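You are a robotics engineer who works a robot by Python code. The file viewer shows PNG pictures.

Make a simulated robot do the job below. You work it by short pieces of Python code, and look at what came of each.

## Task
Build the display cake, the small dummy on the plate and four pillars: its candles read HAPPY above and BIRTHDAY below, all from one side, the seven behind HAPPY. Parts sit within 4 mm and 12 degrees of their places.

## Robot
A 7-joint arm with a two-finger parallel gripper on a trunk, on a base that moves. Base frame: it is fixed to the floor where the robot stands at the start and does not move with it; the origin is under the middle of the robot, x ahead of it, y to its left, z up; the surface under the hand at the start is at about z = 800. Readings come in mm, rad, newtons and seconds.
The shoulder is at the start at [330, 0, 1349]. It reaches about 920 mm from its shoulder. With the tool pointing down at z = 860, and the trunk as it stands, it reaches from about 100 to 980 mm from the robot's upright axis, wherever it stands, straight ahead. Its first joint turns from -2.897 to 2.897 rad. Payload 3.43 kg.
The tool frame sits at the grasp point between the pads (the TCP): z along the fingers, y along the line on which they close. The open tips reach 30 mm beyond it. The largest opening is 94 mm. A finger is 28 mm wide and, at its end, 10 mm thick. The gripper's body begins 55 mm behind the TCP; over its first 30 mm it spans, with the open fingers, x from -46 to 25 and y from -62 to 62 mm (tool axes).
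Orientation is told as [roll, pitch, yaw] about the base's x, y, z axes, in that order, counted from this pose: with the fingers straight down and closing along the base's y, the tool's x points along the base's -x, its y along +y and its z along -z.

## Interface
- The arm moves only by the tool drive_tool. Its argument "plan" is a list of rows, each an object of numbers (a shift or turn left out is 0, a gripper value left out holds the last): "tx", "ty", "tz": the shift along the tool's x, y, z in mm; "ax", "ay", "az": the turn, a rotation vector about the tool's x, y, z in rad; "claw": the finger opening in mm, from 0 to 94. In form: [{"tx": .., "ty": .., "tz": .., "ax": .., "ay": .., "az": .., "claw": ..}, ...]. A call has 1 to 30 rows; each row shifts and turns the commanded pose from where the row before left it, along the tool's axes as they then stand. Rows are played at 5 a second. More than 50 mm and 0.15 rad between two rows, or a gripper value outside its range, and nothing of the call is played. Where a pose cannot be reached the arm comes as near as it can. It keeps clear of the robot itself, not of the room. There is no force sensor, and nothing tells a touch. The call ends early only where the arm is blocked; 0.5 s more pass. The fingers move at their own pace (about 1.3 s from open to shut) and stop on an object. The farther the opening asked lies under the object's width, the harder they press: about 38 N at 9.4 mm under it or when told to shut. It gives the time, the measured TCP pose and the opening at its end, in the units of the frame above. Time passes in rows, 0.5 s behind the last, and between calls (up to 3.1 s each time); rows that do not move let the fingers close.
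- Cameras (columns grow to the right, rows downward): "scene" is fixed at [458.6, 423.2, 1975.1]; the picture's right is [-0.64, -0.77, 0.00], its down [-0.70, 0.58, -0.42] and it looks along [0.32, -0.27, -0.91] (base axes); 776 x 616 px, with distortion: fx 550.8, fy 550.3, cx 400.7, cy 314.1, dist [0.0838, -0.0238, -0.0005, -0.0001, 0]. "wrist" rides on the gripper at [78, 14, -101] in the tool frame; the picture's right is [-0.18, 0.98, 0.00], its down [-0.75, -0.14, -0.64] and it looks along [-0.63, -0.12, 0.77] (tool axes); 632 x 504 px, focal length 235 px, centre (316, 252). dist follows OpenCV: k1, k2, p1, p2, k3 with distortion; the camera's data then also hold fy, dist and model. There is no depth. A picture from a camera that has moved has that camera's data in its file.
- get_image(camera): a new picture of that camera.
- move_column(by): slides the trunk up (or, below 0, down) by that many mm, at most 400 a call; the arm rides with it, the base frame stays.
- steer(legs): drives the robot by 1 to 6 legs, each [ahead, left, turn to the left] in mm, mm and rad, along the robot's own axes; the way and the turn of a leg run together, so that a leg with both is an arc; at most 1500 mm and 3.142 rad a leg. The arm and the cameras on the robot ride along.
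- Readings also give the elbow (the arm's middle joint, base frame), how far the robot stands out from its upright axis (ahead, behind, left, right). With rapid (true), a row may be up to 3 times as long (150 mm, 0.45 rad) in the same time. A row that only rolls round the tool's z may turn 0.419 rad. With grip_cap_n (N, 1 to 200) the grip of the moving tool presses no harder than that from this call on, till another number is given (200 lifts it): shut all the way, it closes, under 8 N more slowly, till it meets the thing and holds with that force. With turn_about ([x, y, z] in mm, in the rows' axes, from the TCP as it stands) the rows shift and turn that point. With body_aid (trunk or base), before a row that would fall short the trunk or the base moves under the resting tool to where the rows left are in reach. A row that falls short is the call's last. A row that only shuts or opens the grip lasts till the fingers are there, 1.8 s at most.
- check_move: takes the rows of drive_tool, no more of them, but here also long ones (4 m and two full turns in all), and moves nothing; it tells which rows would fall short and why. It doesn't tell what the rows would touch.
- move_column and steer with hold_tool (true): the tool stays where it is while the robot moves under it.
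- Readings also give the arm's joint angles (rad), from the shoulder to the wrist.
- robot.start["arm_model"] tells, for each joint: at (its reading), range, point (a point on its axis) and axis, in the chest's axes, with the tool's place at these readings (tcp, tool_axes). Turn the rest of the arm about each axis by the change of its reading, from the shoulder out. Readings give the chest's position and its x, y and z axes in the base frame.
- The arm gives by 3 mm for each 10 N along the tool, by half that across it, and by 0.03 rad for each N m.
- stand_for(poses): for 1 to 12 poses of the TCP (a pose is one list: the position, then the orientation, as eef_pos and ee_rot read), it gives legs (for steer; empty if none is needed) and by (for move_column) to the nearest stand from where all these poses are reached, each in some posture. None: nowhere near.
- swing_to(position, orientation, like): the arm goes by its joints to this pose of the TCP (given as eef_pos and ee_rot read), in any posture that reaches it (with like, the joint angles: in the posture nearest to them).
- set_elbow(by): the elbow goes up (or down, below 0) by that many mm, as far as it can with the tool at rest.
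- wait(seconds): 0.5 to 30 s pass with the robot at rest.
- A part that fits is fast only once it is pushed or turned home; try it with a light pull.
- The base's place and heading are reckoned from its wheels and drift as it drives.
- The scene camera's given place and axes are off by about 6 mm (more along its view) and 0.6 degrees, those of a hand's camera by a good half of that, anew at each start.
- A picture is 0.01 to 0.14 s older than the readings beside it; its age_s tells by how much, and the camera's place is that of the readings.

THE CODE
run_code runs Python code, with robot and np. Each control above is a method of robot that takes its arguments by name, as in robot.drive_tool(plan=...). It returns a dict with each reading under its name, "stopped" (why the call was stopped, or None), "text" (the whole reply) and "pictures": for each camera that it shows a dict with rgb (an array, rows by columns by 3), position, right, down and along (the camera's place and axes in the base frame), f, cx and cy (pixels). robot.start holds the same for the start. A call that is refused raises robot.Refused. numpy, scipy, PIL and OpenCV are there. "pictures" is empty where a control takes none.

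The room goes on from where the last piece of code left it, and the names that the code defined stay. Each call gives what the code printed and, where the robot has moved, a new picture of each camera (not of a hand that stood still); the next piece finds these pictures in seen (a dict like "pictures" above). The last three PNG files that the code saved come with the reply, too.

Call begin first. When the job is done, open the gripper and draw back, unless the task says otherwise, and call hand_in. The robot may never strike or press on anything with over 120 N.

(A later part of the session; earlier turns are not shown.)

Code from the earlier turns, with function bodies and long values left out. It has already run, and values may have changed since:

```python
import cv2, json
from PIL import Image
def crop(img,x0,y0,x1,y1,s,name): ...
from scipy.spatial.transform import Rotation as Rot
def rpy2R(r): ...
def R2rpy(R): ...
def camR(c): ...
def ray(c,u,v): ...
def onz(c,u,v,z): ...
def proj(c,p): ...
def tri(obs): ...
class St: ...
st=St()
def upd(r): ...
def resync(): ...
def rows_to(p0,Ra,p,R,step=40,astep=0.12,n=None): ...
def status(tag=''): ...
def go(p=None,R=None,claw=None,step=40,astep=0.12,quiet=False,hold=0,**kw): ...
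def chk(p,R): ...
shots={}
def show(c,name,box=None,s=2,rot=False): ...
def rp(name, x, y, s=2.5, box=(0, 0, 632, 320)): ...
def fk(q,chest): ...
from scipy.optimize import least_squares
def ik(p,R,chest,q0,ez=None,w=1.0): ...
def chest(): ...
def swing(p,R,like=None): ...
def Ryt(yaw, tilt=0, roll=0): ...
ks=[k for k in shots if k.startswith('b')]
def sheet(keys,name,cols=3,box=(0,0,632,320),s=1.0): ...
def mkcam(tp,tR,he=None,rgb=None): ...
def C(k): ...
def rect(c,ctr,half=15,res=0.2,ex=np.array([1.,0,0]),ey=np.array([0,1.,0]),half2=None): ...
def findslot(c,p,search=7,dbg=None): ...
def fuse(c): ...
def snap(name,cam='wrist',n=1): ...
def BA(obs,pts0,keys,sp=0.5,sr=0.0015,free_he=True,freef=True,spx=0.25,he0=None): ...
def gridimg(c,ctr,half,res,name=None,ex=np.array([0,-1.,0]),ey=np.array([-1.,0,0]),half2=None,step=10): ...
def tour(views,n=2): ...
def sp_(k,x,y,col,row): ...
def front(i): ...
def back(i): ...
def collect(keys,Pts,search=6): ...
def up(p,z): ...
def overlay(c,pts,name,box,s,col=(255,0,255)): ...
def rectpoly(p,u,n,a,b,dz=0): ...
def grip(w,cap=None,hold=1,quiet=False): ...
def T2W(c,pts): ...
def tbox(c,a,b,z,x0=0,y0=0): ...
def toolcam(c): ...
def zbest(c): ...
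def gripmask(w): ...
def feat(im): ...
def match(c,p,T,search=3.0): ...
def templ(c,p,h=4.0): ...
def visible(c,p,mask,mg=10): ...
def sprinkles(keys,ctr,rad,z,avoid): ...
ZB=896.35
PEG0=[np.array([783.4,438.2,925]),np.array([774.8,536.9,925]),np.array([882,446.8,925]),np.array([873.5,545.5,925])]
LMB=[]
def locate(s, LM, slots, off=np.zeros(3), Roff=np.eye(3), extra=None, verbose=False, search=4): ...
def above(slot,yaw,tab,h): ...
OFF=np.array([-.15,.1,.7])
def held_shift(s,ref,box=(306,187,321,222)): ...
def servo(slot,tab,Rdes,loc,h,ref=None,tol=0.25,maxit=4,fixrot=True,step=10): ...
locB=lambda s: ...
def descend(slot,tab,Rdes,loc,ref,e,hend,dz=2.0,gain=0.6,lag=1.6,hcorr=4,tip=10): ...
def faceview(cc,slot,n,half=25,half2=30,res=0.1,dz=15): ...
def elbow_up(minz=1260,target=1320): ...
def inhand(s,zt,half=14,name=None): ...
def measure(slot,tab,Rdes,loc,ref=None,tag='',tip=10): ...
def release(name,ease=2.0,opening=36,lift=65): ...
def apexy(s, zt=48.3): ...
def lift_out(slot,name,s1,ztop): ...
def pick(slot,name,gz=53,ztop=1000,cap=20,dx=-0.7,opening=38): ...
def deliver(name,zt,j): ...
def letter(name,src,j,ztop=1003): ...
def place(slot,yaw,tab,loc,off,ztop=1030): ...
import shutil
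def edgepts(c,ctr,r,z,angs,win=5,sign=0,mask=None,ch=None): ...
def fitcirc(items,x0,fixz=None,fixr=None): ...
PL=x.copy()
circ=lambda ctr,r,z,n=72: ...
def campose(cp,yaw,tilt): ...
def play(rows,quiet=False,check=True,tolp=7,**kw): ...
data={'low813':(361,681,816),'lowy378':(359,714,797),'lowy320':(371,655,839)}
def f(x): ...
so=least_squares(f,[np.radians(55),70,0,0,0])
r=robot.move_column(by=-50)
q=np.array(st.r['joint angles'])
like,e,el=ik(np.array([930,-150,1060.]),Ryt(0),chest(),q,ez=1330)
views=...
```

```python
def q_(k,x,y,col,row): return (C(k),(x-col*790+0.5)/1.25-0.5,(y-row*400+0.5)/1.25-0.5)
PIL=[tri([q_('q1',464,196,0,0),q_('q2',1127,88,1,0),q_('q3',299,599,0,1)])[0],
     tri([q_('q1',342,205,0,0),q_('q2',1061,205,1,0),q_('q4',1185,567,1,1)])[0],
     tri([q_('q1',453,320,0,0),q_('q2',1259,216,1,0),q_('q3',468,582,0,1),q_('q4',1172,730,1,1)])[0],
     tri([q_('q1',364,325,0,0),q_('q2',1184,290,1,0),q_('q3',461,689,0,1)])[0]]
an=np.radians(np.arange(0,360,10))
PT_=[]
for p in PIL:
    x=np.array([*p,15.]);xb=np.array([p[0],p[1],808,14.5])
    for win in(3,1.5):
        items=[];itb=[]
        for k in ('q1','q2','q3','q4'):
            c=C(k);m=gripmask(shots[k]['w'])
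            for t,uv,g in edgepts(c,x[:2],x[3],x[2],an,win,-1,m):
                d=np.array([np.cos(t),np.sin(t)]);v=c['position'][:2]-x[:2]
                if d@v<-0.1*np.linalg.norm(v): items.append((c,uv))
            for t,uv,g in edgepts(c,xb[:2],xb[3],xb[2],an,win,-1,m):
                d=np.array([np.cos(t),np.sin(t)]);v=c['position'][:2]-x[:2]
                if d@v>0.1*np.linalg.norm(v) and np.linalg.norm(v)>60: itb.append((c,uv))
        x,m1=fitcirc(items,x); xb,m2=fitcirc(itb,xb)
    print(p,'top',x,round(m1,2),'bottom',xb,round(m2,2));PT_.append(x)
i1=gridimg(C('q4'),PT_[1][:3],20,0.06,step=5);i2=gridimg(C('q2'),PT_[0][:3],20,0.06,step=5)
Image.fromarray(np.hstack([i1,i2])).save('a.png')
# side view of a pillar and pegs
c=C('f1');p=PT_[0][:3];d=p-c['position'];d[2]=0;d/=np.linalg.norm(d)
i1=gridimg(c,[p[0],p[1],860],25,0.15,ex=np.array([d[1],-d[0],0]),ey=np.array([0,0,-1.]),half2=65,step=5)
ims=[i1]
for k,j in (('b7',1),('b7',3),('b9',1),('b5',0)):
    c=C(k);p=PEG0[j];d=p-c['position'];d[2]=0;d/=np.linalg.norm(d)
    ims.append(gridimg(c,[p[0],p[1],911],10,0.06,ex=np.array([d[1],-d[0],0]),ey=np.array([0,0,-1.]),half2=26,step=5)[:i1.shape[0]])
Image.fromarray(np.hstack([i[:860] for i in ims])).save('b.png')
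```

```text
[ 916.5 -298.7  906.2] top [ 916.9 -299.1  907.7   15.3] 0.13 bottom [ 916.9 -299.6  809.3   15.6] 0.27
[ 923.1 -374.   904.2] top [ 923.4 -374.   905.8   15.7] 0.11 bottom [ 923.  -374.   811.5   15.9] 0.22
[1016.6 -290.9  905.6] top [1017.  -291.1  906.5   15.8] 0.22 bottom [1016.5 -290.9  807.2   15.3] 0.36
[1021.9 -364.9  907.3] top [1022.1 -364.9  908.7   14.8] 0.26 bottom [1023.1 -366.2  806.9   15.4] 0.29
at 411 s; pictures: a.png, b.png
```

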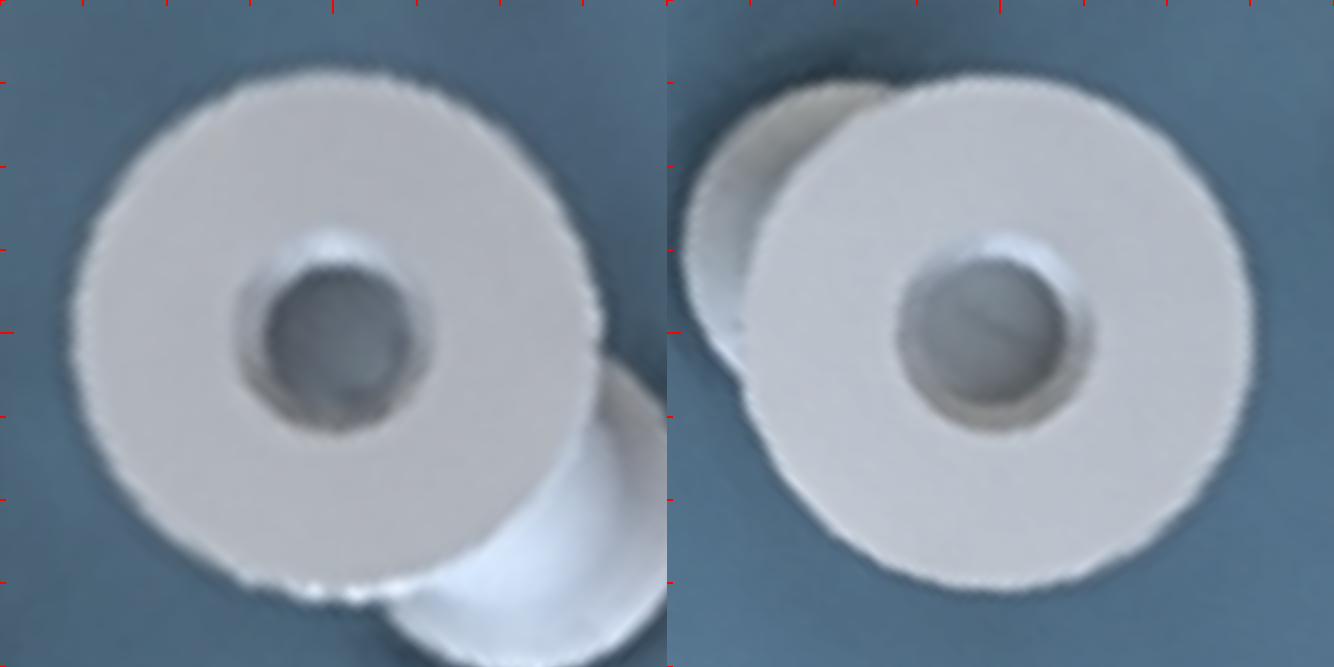

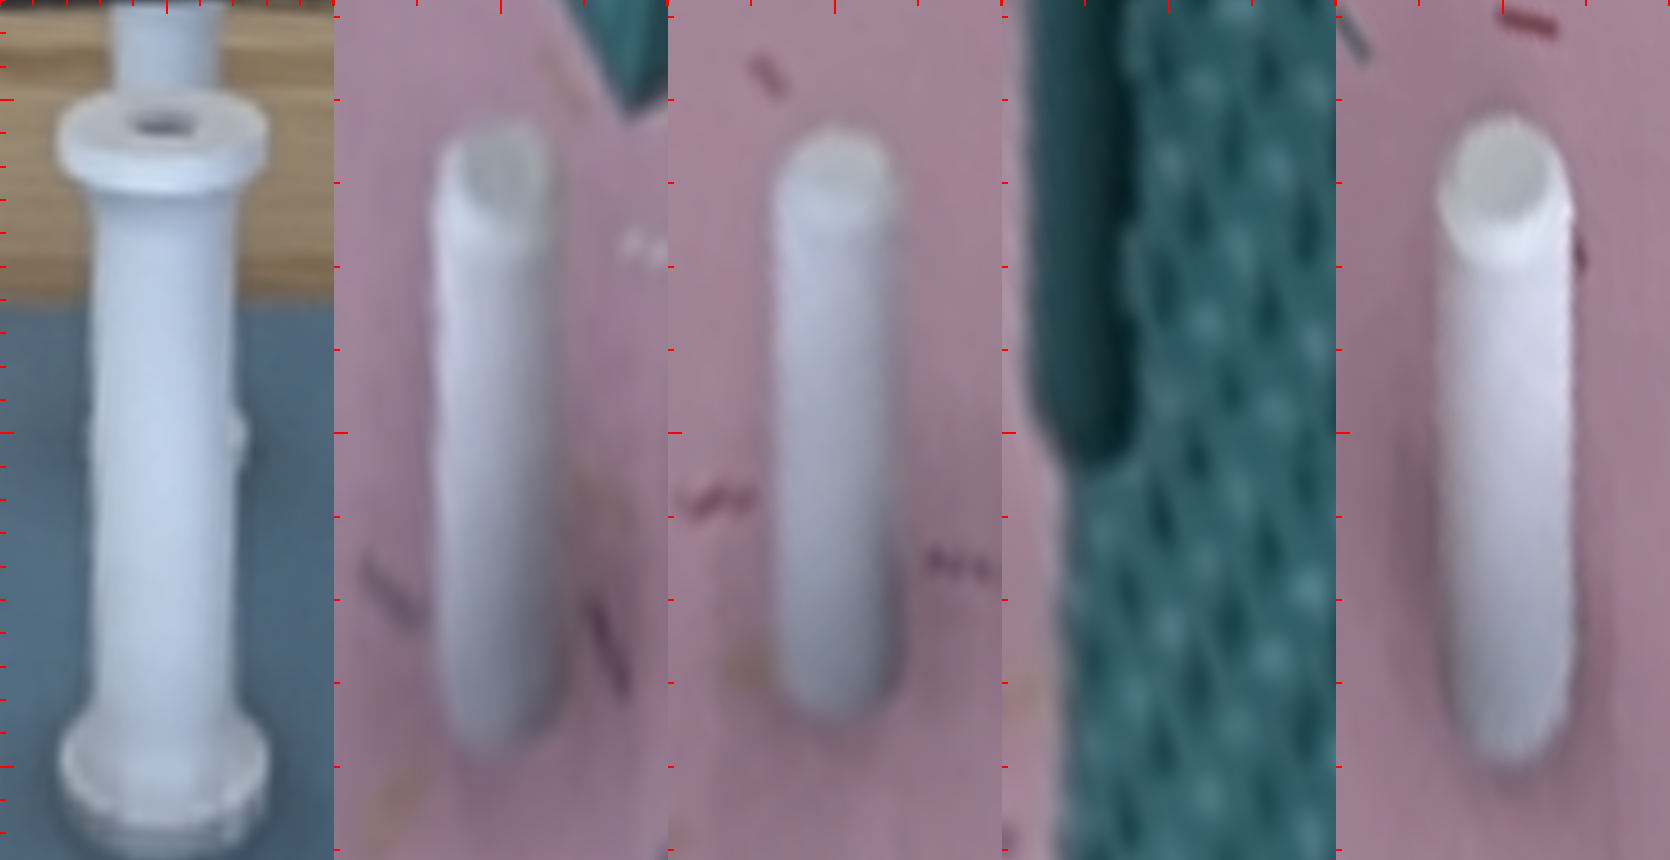

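```python
PEG=[]
for p in PEG0:
    A=[];b=[]
    for k in ks:
        c=C(k);q=np.array([p[0],p[1],912.]);m=gripmask(94)
        if not(visible(c,q,m,12) and visible(c,up(q,922),m,12)): continue
        d=q-c['position'];d[2]=0;L=np.linalg.norm(d);d/=L
        if L<50: continue
        ex=np.array([d[1],-d[0],0]);im,X,Y=rect(c,q,7,0.1,ex,np.array([0,0,-1.]),7)
        a_=cv2.cvtColor(im,cv2.COLOR_RGB2LAB)[:,:,1].astype(float).mean(0);w=np.clip(np.mean(np.r_[a_[:8],a_[-8:]])-a_,0,None);w=np.clip(w/w.max()-0.2,0,0.5)
        A.append(ex[:2]);b.append((w*X[0]).sum()/w.sum())
    so=np.linalg.lstsq(np.array(A),np.array(b),rcond=None)[0];print(np.round(so,2).tolist(),len(b),np.round(np.array(A)@so-b,1))
    PEG.append(np.array([p[0]+so[0],p[1]+so[1],ZB]))
PEG=np.array(PEG);PC=PEG.mean(0);print(PEG,PC,np.round(np.linalg.norm(PEG-PC,axis=1),2).tolist(),np.degrees(np.arctan2(*(PEG-PC).T[1::-1])))
ZP=906.7
def pick_pillar(i,name,yaw=0.05):
    p=PT_[i][:3]
    go(up(p,975),Ryt(yaw),claw=50,quiet=True)
    go(up(p,ZP+14),step=15,hold=2,quiet=True);s0=snap(name+'_pre')
    grip(0,25,hold=2,quiet=True);s1=snap(name+'_g');print(st.r['width'],s0['ap']-s0['cp'],s1['ap']-s1['cp'])
    assert 27<st.r['width']<33
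    zt=0.5*(s0['ap'][2]+s1['ap'][2])*0.7+0.3*st.p[2]-ZP
    go(st.p+[0,0,10],step=5,quiet=True);go(st.p+[0,0,30],step=15,hold=2,quiet=True);s2=snap(name+'_l',n=2)
    return zt,s2
def pillar_inhand(s,zt,name='a.png'):
    c=toolcam(s);out=[];ims=[]
    for z,an in ((zt+100,np.radians(np.arange(-80,81,4))),(zt+2.5,None)):
        x=np.array([0,0,z,15.5])
        if an is not None:
            for win in (5,2):
                it=[(c,uv) for t,uv,g in edgepts(c,x[:2],15.5,z,an,win,-1,ch=lambda g:g[:,:,0]*0.3+g[:,:,2]*0.7)]
                x,m=fitcirc(it,x,z,15.5)
            print('bottom',np.round(x[:2],2).tolist(),'res',round(m,2));out=np.array([x[0],x[1],z])
        else: z=zt
        im=gridimg(c,[0,0,z],24,0.08,ex=np.array([0,1.,0]),ey=np.array([-1.,0,0]),step=5)
        for r in ((15.5,) if an is not None else (15.5,6)): cv2.circle(im,(int((24+x[1])/0.08),int((24-x[0])/0.08)),int(r/0.08),(255,0,255),1)
        ims.append(im)
    Image.fromarray(np.hstack(ims)).save(name)
    return out
zt,s=pick_pillar(0,'pil0');print(zt)
PB=pillar_inhand(s,zt)
```

```text
[-0.09, -0.41] 9 [ 0.  -0.2 -0.   0.2 -0.  -0.  -0.  -0.1  0.1]
[-0.2, 0.41] 8 [ 0.1 -0.   0.1  0.  -0.  -0.1 -0.2  0.3]
[0.8, -0.49] 8 [-0.  -0.1 -0.  -0.1  0.2 -0.  -0.   0. ]
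[0.76, 0.4] 6 [ 0.1 -0.   0.1 -0.1 -0.1  0.1]
[[783.3 437.8 896.4]
 [774.6 537.3 896.4]
 [882.8 446.3 896.4]
 [874.3 545.9 896.4]] [828.7 491.8 896.4] [70.6, 70.71, 70.67, 70.68] [-130.1  140.   -40.1   49.9]
27.5 [-0.8 -0.2 -0.9] [-0.4 -0.4 -0.7]
13.41550126947459
bottom [-0.62, -0.03] res 0.08
at 418 s; pictures: scene, wrist, a.png
```

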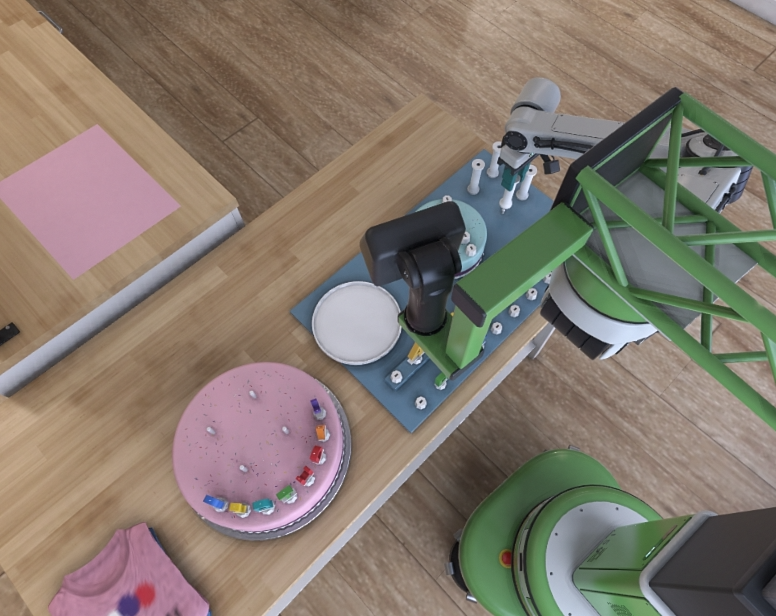

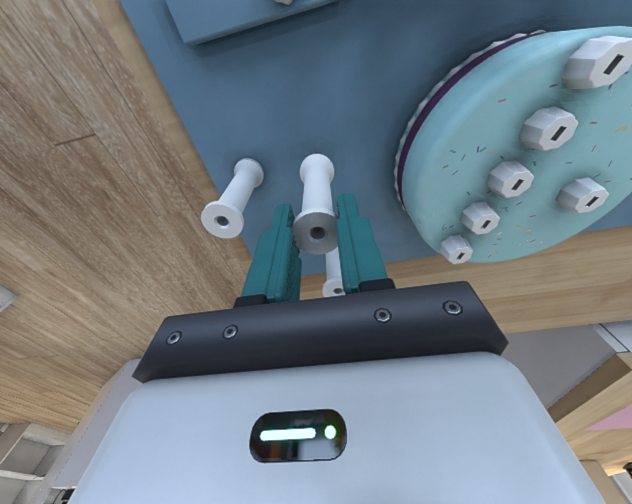

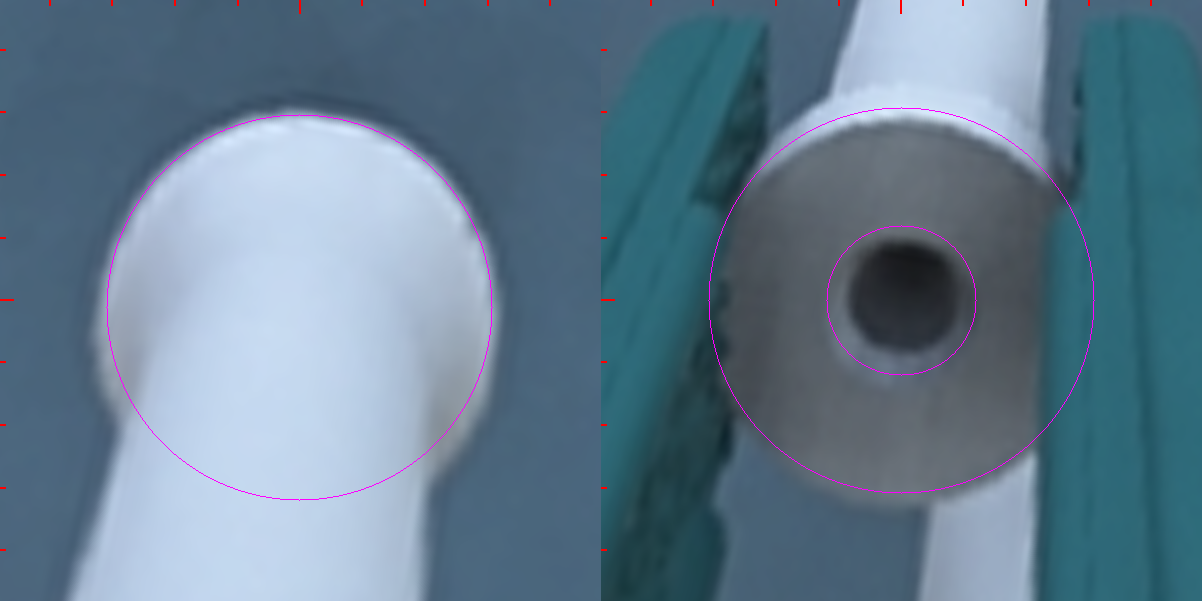

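```python
def carry_pillar(j,PB,name):
    go(up(st.p,1000),step=20,hold=1,quiet=True);snap(name+'_l2')
    go(up(st.p,1090),step=30,quiet=True)
    go([920,0,1095],Ryt(0.15),quiet=True);go([PEG[j][0]+10,300,1095],Ryt(0.2),quiet=True)
    p=PEG[j]-OFF-Ryt(0.2)@PB
    go(up(p,1095),quiet=True);go(p+[0,0,42],step=20,hold=2,quiet=True)
    return snap('ref')
pm=np.zeros((504,632),np.uint8);pm[148:260,292:342]=1
locP=lambda s: locate(s,LMB,[],OFF,extra=pm,search=5)
ref=carry_pillar(3,PB,'pil0')
p_,R_,info=locP(ref);print(info,p_+R_@PB-PEG[3]);print(st.r['elbow'])
PB2=pillar_inhand(ref,zt)
show(shots['pil0_l2'],'b.png',(220,80,420,260),5)
```

```text
{'n': 97, 'ns': 0, 'med': 0.05, 'dx': [-2.3, 0.0, -0.8, -0.2, 0.5, 0.8]} [-2.3  0.2 40.5]
[861.9, 205.0, 1287.8]
bottom [-0.74, 0.0] res 0.09
at 428 s; pictures: scene, wrist, a.png, b.png
```

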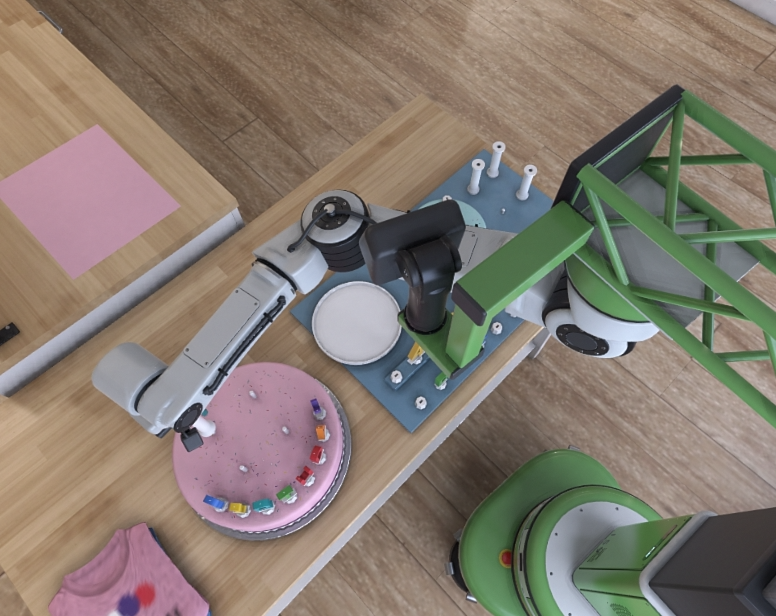

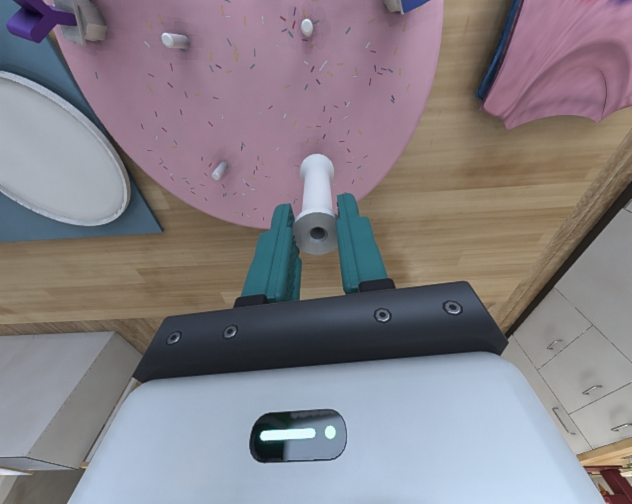

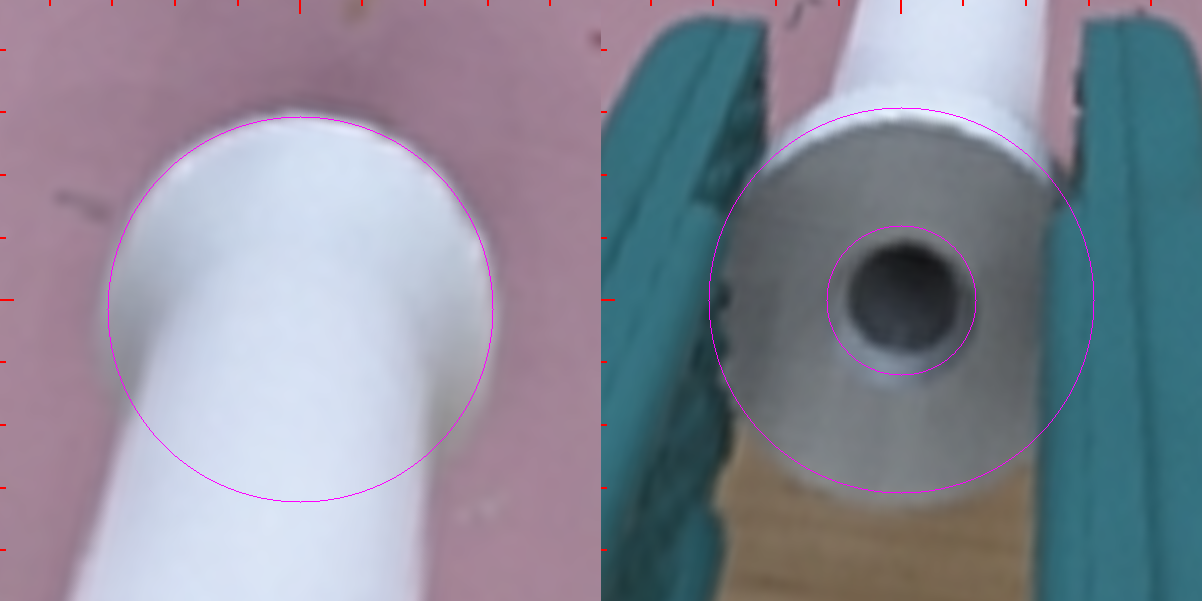

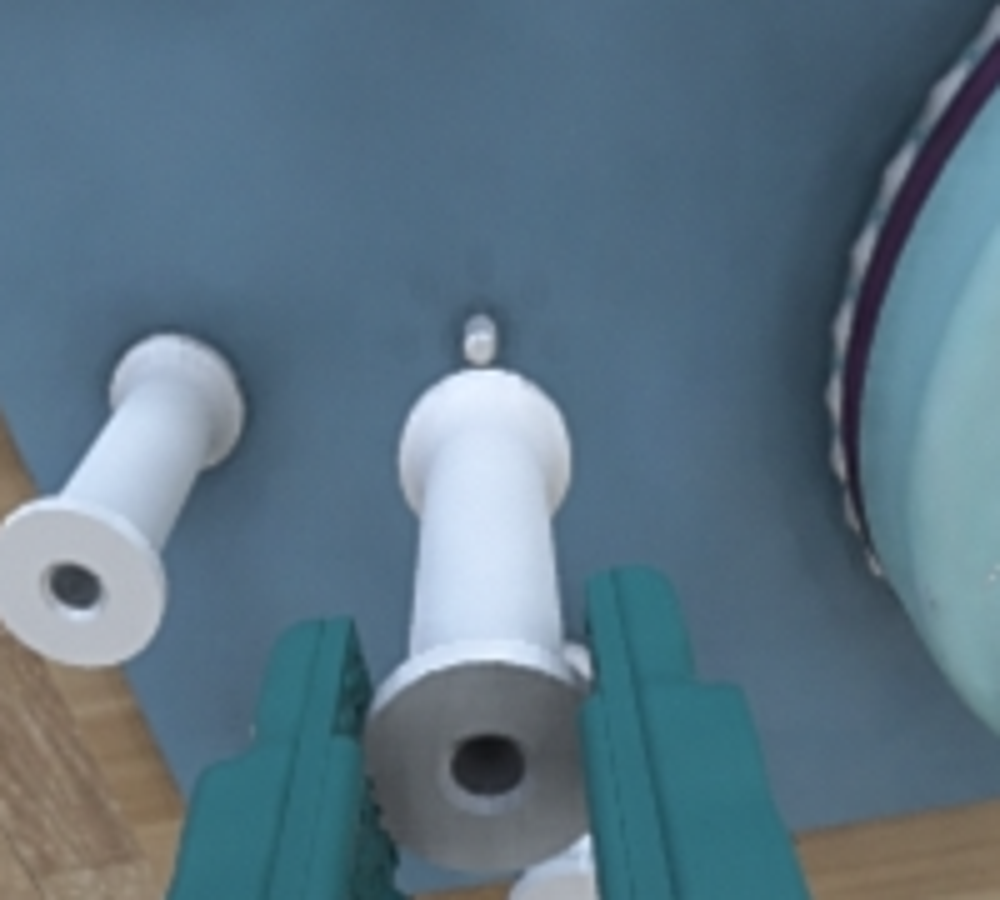

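```python
OFF=np.array([-2.4,0.1,-0.3])
_hs=held_shift
HB=[(306,187,321,222)]
def held_shift(s,ref,box=None): return _hs(s,ref,box or HB[0])
def set_pillar(j,PB,ref,name):
    HB[0]=(303,152,331,178);Rd=Ryt(0.2)
    e,s=servo(PEG[j],PB,Rd,locP,35,ref,tol=0.6,maxit=3)
    e,s,ok=descend(PEG[j],PB,Rd,locP,ref,e,-3.5,dz=2.5,gain=0.5,hcorr=26,lag=2.0,tip=0)
    if e[2]<2.0:
        go(st.p+[0,0,2],hold=1,quiet=True);grip(52,quiet=True);go(st.p+[0,0,40],step=15,hold=1,quiet=True);snap(name+'_up');print('released')
    else: raise RuntimeError('not seated')
set_pillar(3,PB2,ref,'pil0')
```

```text
[h40.5 x2.0 y0.7 lag-0.8 n97] [h35.1 x0.6 y-0.1 lag-0.6 n96] [h34.7 x-0.2 y0.2 lag-1.0 n96] [h32.2 x0.1 y-0.4 lag-1.1 n96] [h29.8 x-0.3 y-0.1 lag-1.0 n96] [h28.3 x0.2 y0.9 lag0.1 n96] [h25.0 x-0.1 y0.3 lag-0.8 n95 slip0.25] [h22.7 x-0.0 y-0.2 lag-0.6 n94 slip0.25] [h20.0 x0.1 y-0.1 lag-0.7 n95 slip0.25] [h17.4 x-0.1 y0.1 lag-0.9 n91 slip0.25] [h15.2 x-0.2 y-0.1 lag-0.6 n92 slip0.25] [h12.6 x0.1 y-0.2 lag-0.7 n91 slip0.50] [h10.3 x0.1 y-0.2 lag-0.5 n92 slip0.25] [h7.5 x0.1 y-0.2 lag-0.8 n91 slip0.50] [h4.9 x0.1 y-0.2 lag-0.8 n90 slip0.75] contact? 0.28 (0.75, 0.96)
Traceback (most recent call last):
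  File "code57", line 13, in <module>
    set_pillar(3,PB2,ref,'pil0')
    ~~~~~~~~~~^^^^^^^^^^^^^^^^^^
  File "code57", line 12, in set_pillar
    else: raise RuntimeError('not seated')
          ^^^^^^^^^^^^^^^^^^^^^^^^^^^^^^^^
RuntimeError: not seated
at 437 s; pictures: scene, wrist
```

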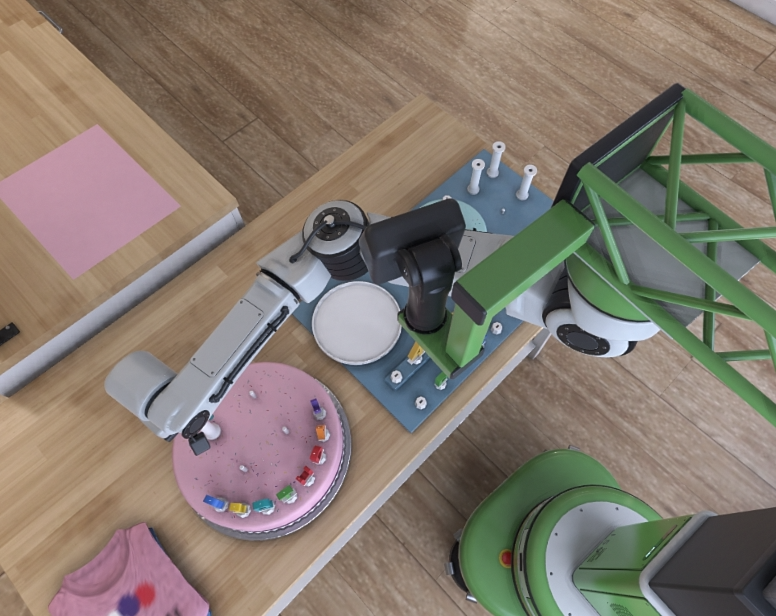

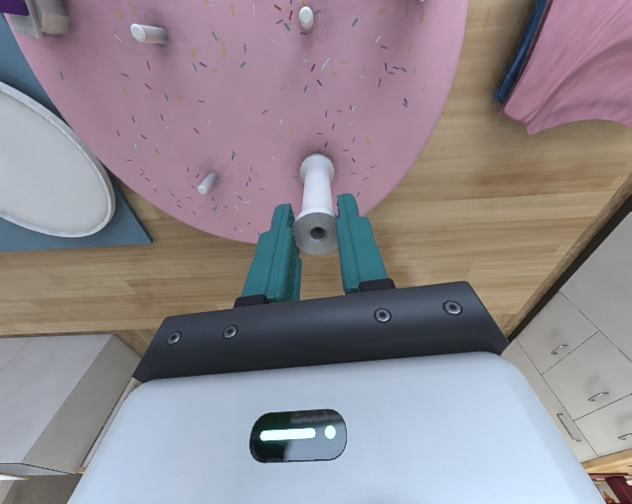

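```python
HB[0]=(306,222,329,245)
print(held_shift(shots['m'],ref))
def set_pillar(j,PB,ref,name,pre=True):
    Rd=Ryt(0.2)
    if pre: e,s=servo(PEG[j],PB,Rd,locP,35,ref,tol=0.6,maxit=3)
    else: e,_,s,_=measure(PEG[j],PB,Rd,locP,ref,tip=0)
    e,s,ok=descend(PEG[j],PB,Rd,locP,ref,e,-3.5,dz=2.5,gain=0.5,hcorr=26,lag=2.0,tip=0)
    if e[2]<2.0:
        go(st.p+[0,0,2],hold=1,quiet=True);grip(52,quiet=True);go(st.p+[0,0,40],step=15,hold=1,quiet=True);snap(name+'_up');print('released')
    else: raise RuntimeError('not seated')
set_pillar(3,PB2,ref,'pil0',pre=False)
```

```text
(0.0, 1.0)
[h4.9 x0.1 y-0.3 lag-0.9 n90] [h2.1 x0.2 y-0.3 lag-1.2 n89] [h-0.3 x0.1 y-0.2 lag-1.1 n90] [h-1.1 x0.1 y-0.2 lag0.6 n91] [h-1.1 x0.1 y-0.2 lag3.1 n90] contact? 4.31 (0.0, 0.99)
released
at 442 s; pictures: scene, wrist
```

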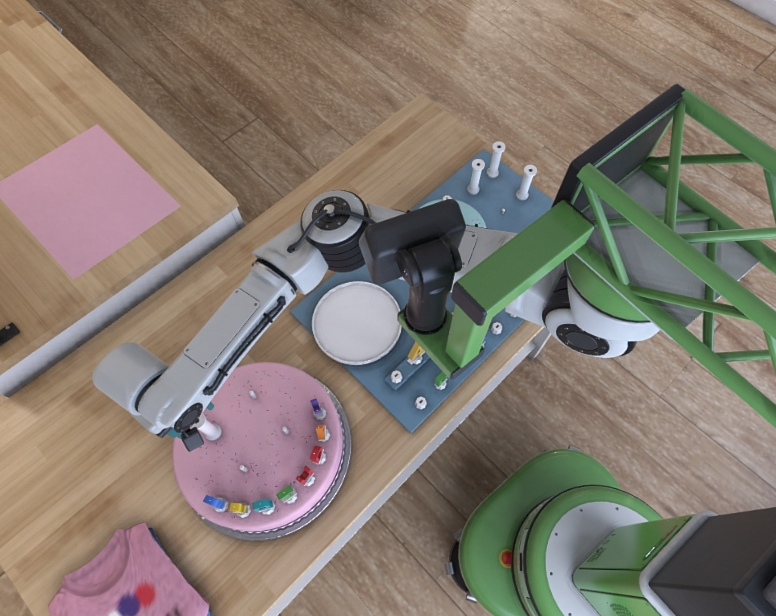

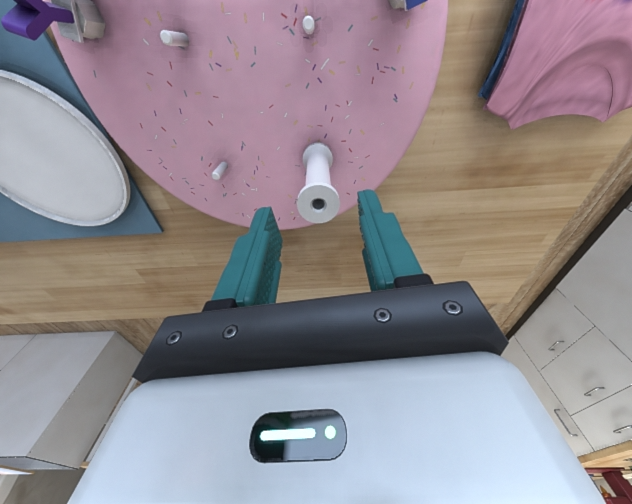

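```python
def do_pillar(i,j):
    name='pil%d'%i
    go(up(st.p,1075),quiet=True);go([890,280,1075],quiet=True);go([930,-100,1040],Ryt(0.1),quiet=True);elbow_up(1240,1300)
    zt,s=pick_pillar(i,name);PB=pillar_inhand(s,zt)
    assert np.hypot(*PB[:2])<4
    ref=carry_pillar(j,PB,name);PB=pillar_inhand(ref,zt)
    set_pillar(j,PB,ref,name)
do_pillar(1,2)
```

```text
27.5 [ 0.7 -0.8 -1.3] [ 1.2 -0.9 -0.8]
bottom [1.4, -0.11] res 0.08
bottom [1.31, -0.03] res 0.06
[h41.5 x0.4 y0.1 lag-0.8 n82] [h34.8 x-0.1 y0.2 lag-1.0 n80] [h32.3 x-0.2 y0.4 lag-1.0 n79] [h29.7 x0.4 y-0.1 lag-1.1 n80] [h27.6 x-0.1 y-0.1 lag-0.8 n79] [h24.8 x0.2 y0.1 lag-1.1 n81] [h22.1 x0.2 y0.1 lag-1.2 n81] [h20.5 x0.1 y0.2 lag-0.3 n81] [h17.5 x0.1 y-0.1 lag-0.8 n80] [h15.3 x0.2 y0.0 lag-0.5 n79] [h12.6 x0.0 y0.1 lag-0.7 n80] [h10.0 x-0.2 y0.2 lag-0.8 n78] [h7.5 x-0.5 y0.4 lag-0.9 n78] [h4.8 x-0.1 y-0.1 lag-1.0 n78] [h2.2 x-0.4 y0.2 lag-1.1 n78] [h-0.0 x-0.3 y0.0 lag-0.8 n78] [h-0.5 x0.0 y0.2 lag1.2 n76] contact? 2.21 (0.0, 0.99)
released
at 475 s; pictures: scene, wrist, a.png
```

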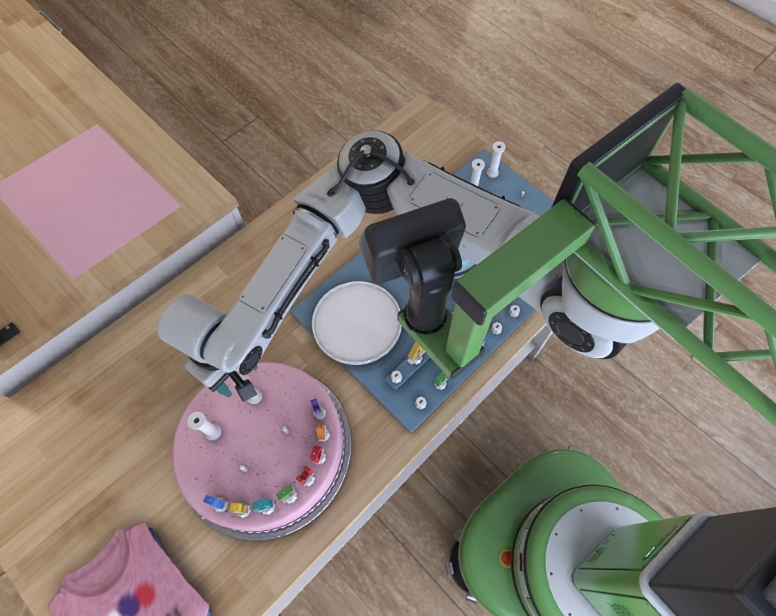

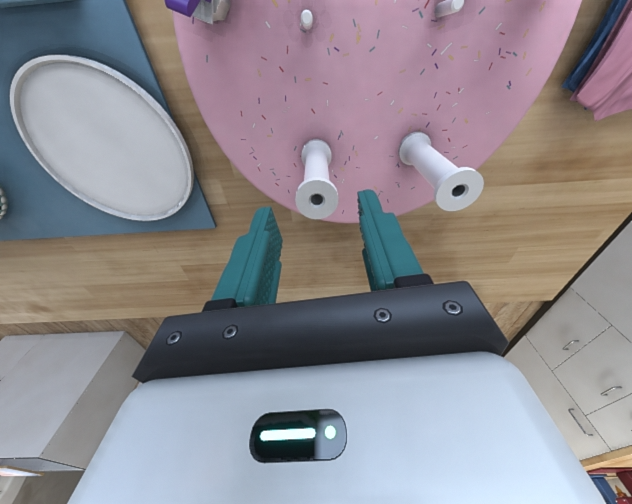

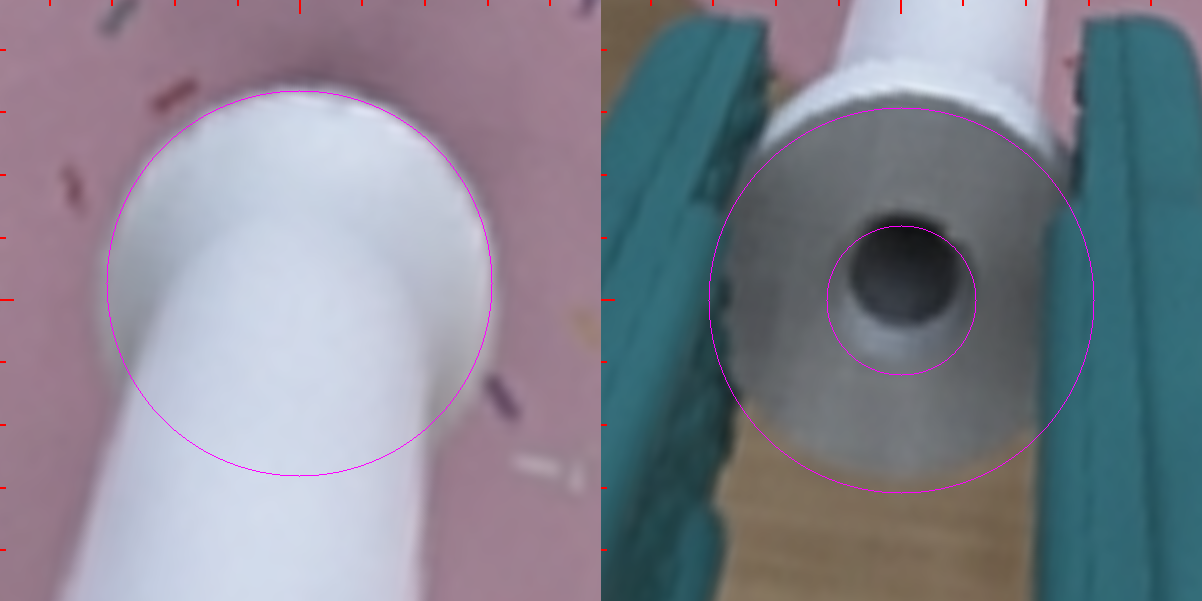

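```python
do_pillar(2,1); shutil.copy('a.png','b.png')
do_pillar(3,0)
```

```text
27.6 [ 1.3  0.2 -1.8] [ 0.6 -0.8 -1.2]
bottom [0.97, 0.43] res 0.02
bottom [0.89, 0.43] res 0.08
[h40.1 x2.4 y0.7 lag-2.2 n71] [h35.6 x-0.9 y-0.3 lag-1.6 n71] [h35.5 x0.6 y0.4 lag-1.7 n71] [h34.9 x-0.3 y-0.3 lag-2.2 n69] [h32.5 x-0.2 y-0.5 lag-2.2 n73] [h30.0 x0.1 y-0.9 lag-2.2 n74] [h27.9 x-0.4 y-0.6 lag-1.8 n73] [h25.4 x-0.2 y0.1 lag-1.8 n71] [h22.6 x-0.3 y0.4 lag-2.1 n71] [h20.3 x-0.1 y0.1 lag-1.9 n72] [h17.6 x-0.3 y-0.1 lag-2.1 n70] [h15.3 x-0.2 y0.0 lag-1.8 n71] [h13.1 x-0.5 y0.1 lag-1.6 n71] [h10.5 x-0.1 y-0.1 lag-1.7 n72] [h7.8 x-0.1 y0.0 lag-1.9 n70] [h5.1 x-0.1 y0.1 lag-2.1 n71] [h2.5 x-0.4 y0.3 lag-2.2 n70] [h0.4 x-0.2 y-0.1 lag-1.8 n68] [h-0.8 x-0.3 y-0.0 lag-0.4 n69] [h-0.7 x-0.3 y-0.0 lag2.1 n71] contact? 4.31 (0.0, 1.0)
released
27.3 [ 2.8  1.3 -2.1] [ 3.1  1.4 -1.9]
bottom [2.06, -2.12] res 0.07
bottom [1.96, -2.07] res 0.07
[h40.4 x-0.3 y1.5 lag-1.9 n52] [h35.0 x-0.1 y-0.2 lag-1.9 n53] [h32.3 x0.4 y-0.7 lag-2.0 n56] [h29.9 x-0.3 y0.1 lag-2.0 n53] [h27.4 x-0.5 y0.1 lag-2.0 n57] [h24.9 x-0.0 y-0.3 lag-2.0 n48] [h22.5 x-0.0 y0.2 lag-1.9 n54] [h19.9 x-0.1 y0.4 lag-2.0 n54] [h17.2 x-0.2 y0.4 lag-2.1 n56] [h14.8 x0.1 y-0.1 lag-2.1 n55] [h12.2 x-0.1 y-0.1 lag-2.2 n54] [h9.5 x-0.4 y-0.1 lag-2.4 n56] [h8.1 x-0.1 y-0.5 lag-1.2 n55] [h4.9 x-0.0 y-0.1 lag-2.0 n58] [h2.5 x0.0 y-0.3 lag-1.9 n57] [h-0.1 x-0.1 y-0.5 lag-2.0 n55] [h-0.9 x-0.1 y-0.5 lag-0.3 n56] [h-0.9 x-0.1 y-0.5 lag2.2 n56] contact? 4.21 (0.0, 0.99)
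released
at 546 s; pictures: scene, wrist, b.png, a.png
```

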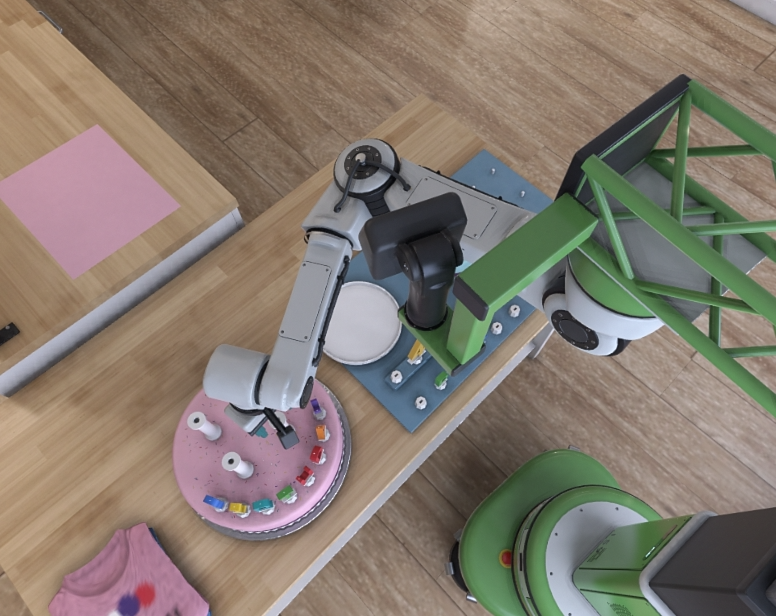

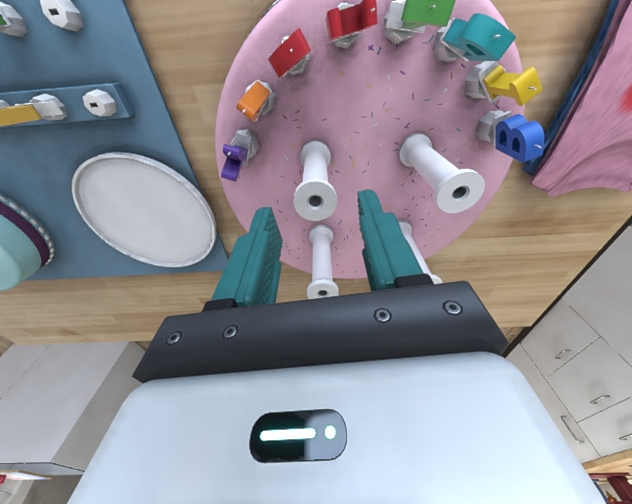

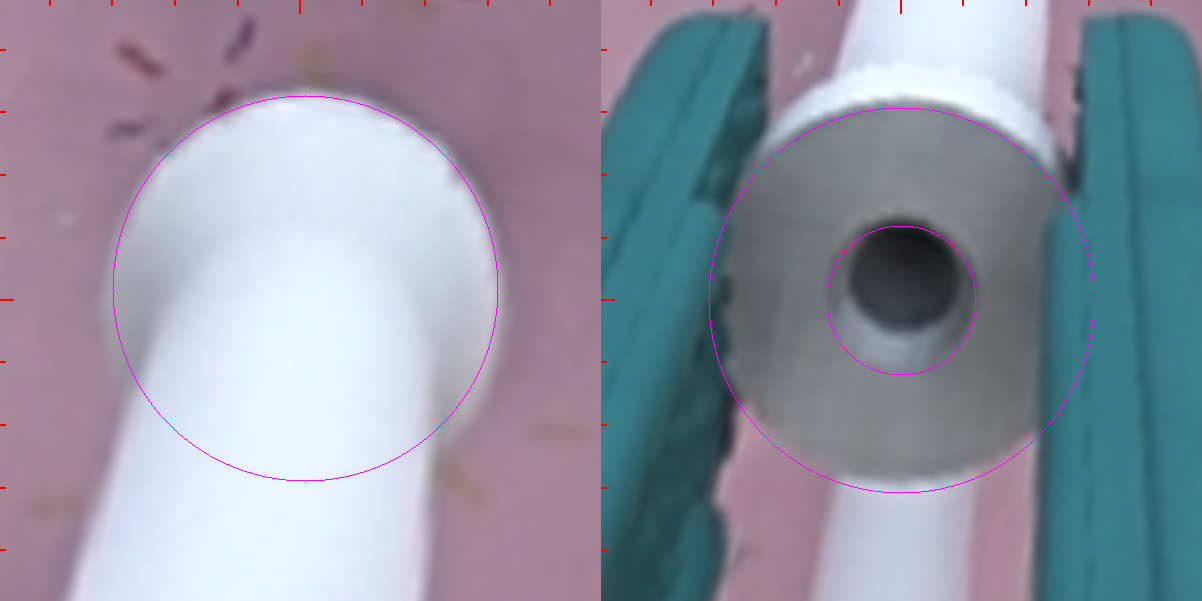

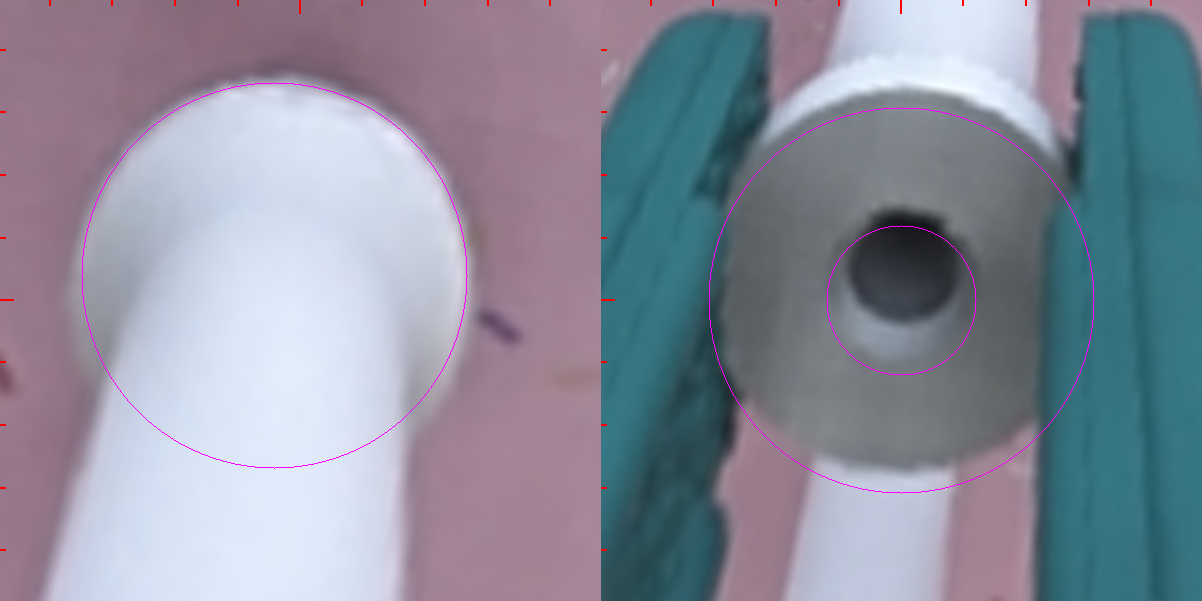

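```python
go(up(st.p,1075),claw=94,quiet=True)
tour([('w1',[830,480,1075],0.2,0,0),('w2',[850,430,1080],0.9,0,0),('w3',[828,385,1060],0.12,0,0)])
locC=lambda s: locate(s,LMB,[],OFF,search=5)
wc={}
for k in ('w1','w2','w3'):
    p_,R_,info=locC(shots[k]);print(info);wc[k]=mkcam(p_,R_,rgb=shots[k]['rgb'])
an=np.radians(np.arange(0,360,10));TOPS=[]
for p in PEG:
    x=np.array([p[0],p[1],996.4,15.5])
    for win in(3,1.5):
        items=[]
        for k,c in wc.items():
            for t,uv,g in edgepts(c,x[:2],x[3],x[2],an,win,-1,gripmask(94)):
                d=np.array([np.cos(t),np.sin(t)]);v=c['position'][:2]-x[:2]
                if d@v<-0.1*np.linalg.norm(v): items.append((c,uv))
        x,m1=fitcirc(items,x,fixr=15.5)
    print(x[:3]-p,round(m1,2),len(items));TOPS.append(x[:3])
# rack slots in the cake frame
RS=[]
for p in (front(8),back(8),front(6),front(4)):
    ob=[]
    for k,c in wc.items():
        f=findslot(c,p,6)
        if f: ob.append(f['p']-p)
    print(p,ob)
go([880,250,1060],Ryt(0.1),quiet=True)
tour([('e1',[910,100,885],0.1,0,0),('e2',[912,72,870],0.1,0,0),('e3',[1000,172,870],0.1,0,0),('e4',[930,150,900],0.8,0,0)],n=3)
sheet(['e1','e2','e3','e4'],'a.png',2,s=1.25)
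```

```text
w1 [-0.2, 1.47, -1.7, 1.84, 1.44, -1.48, 1.84] [891.2, 145.2, 1312.2] [-2.   0.1 -1.3]
w2 [-0.05, 1.49, -1.71, 1.96, 1.44, -1.47, 1.12] [902.2, 89.8, 1320.4] [-2. -1. -1.]
w3 [0.06, 1.42, -1.73, 2.13, 1.36, -1.52, 1.97] [900.7, 49.1, 1286.8] [-1.5  0.6 -2. ]
{'n': 89, 'ns': 0, 'med': 0.05, 'dx': [0.2, 0.2, -0.4, -0.0, -0.3, 0.9]}
{'n': 79, 'ns': 0, 'med': 0.05, 'dx': [0.5, 0.4, -0.7, 1.5, -2.3, 1.8]}
{'n': 77, 'ns': 0, 'med': 0.05, 'dx': [0.6, 0.4, -1.0, 0.3, -1.6, 0.7]}
[-0.2 -0.3 99.4] 0.09 51
[ 0.1  0.4 99.9] 0.08 42
[-0.2  0.1 99.7] 0.09 40
[-0.1  0.2 99.6] 0.07 26
[675.6 183.  824. ] []
[749.7 189.3 839.9] [array([ 0.2, -0. ,  0. ]), array([-0. , -0.3,  0. ])]
[686.2  59.5 824. ] []
[696.7 -64.1 824. ] []
e1 [0.8, 1.3, -2.21, 2.13, 0.98, -1.22, 1.41] [798.9, -197.6, 1221.1] [-0.3  0.2 -3.4]
e2 [0.86, 1.3, -2.24, 2.1, 0.96, -1.18, 1.35] [789.2, -212.3, 1220.1] [-0.5 -0.2 -2.6]
e3 [0.51, 1.25, -2.05, 1.76, 1.15, -1.19, 1.3] [855.4, -108.5, 1208.3] [-0.6  1.2 -2.6]
e4 [0.6, 1.4, -2.19, 2.07, 1.08, -1.14, 0.83] [851.6, -147.2, 1256.3] [-0.1  0.4 -3.8]
at 559 s; pictures: scene, wrist, a.png
```

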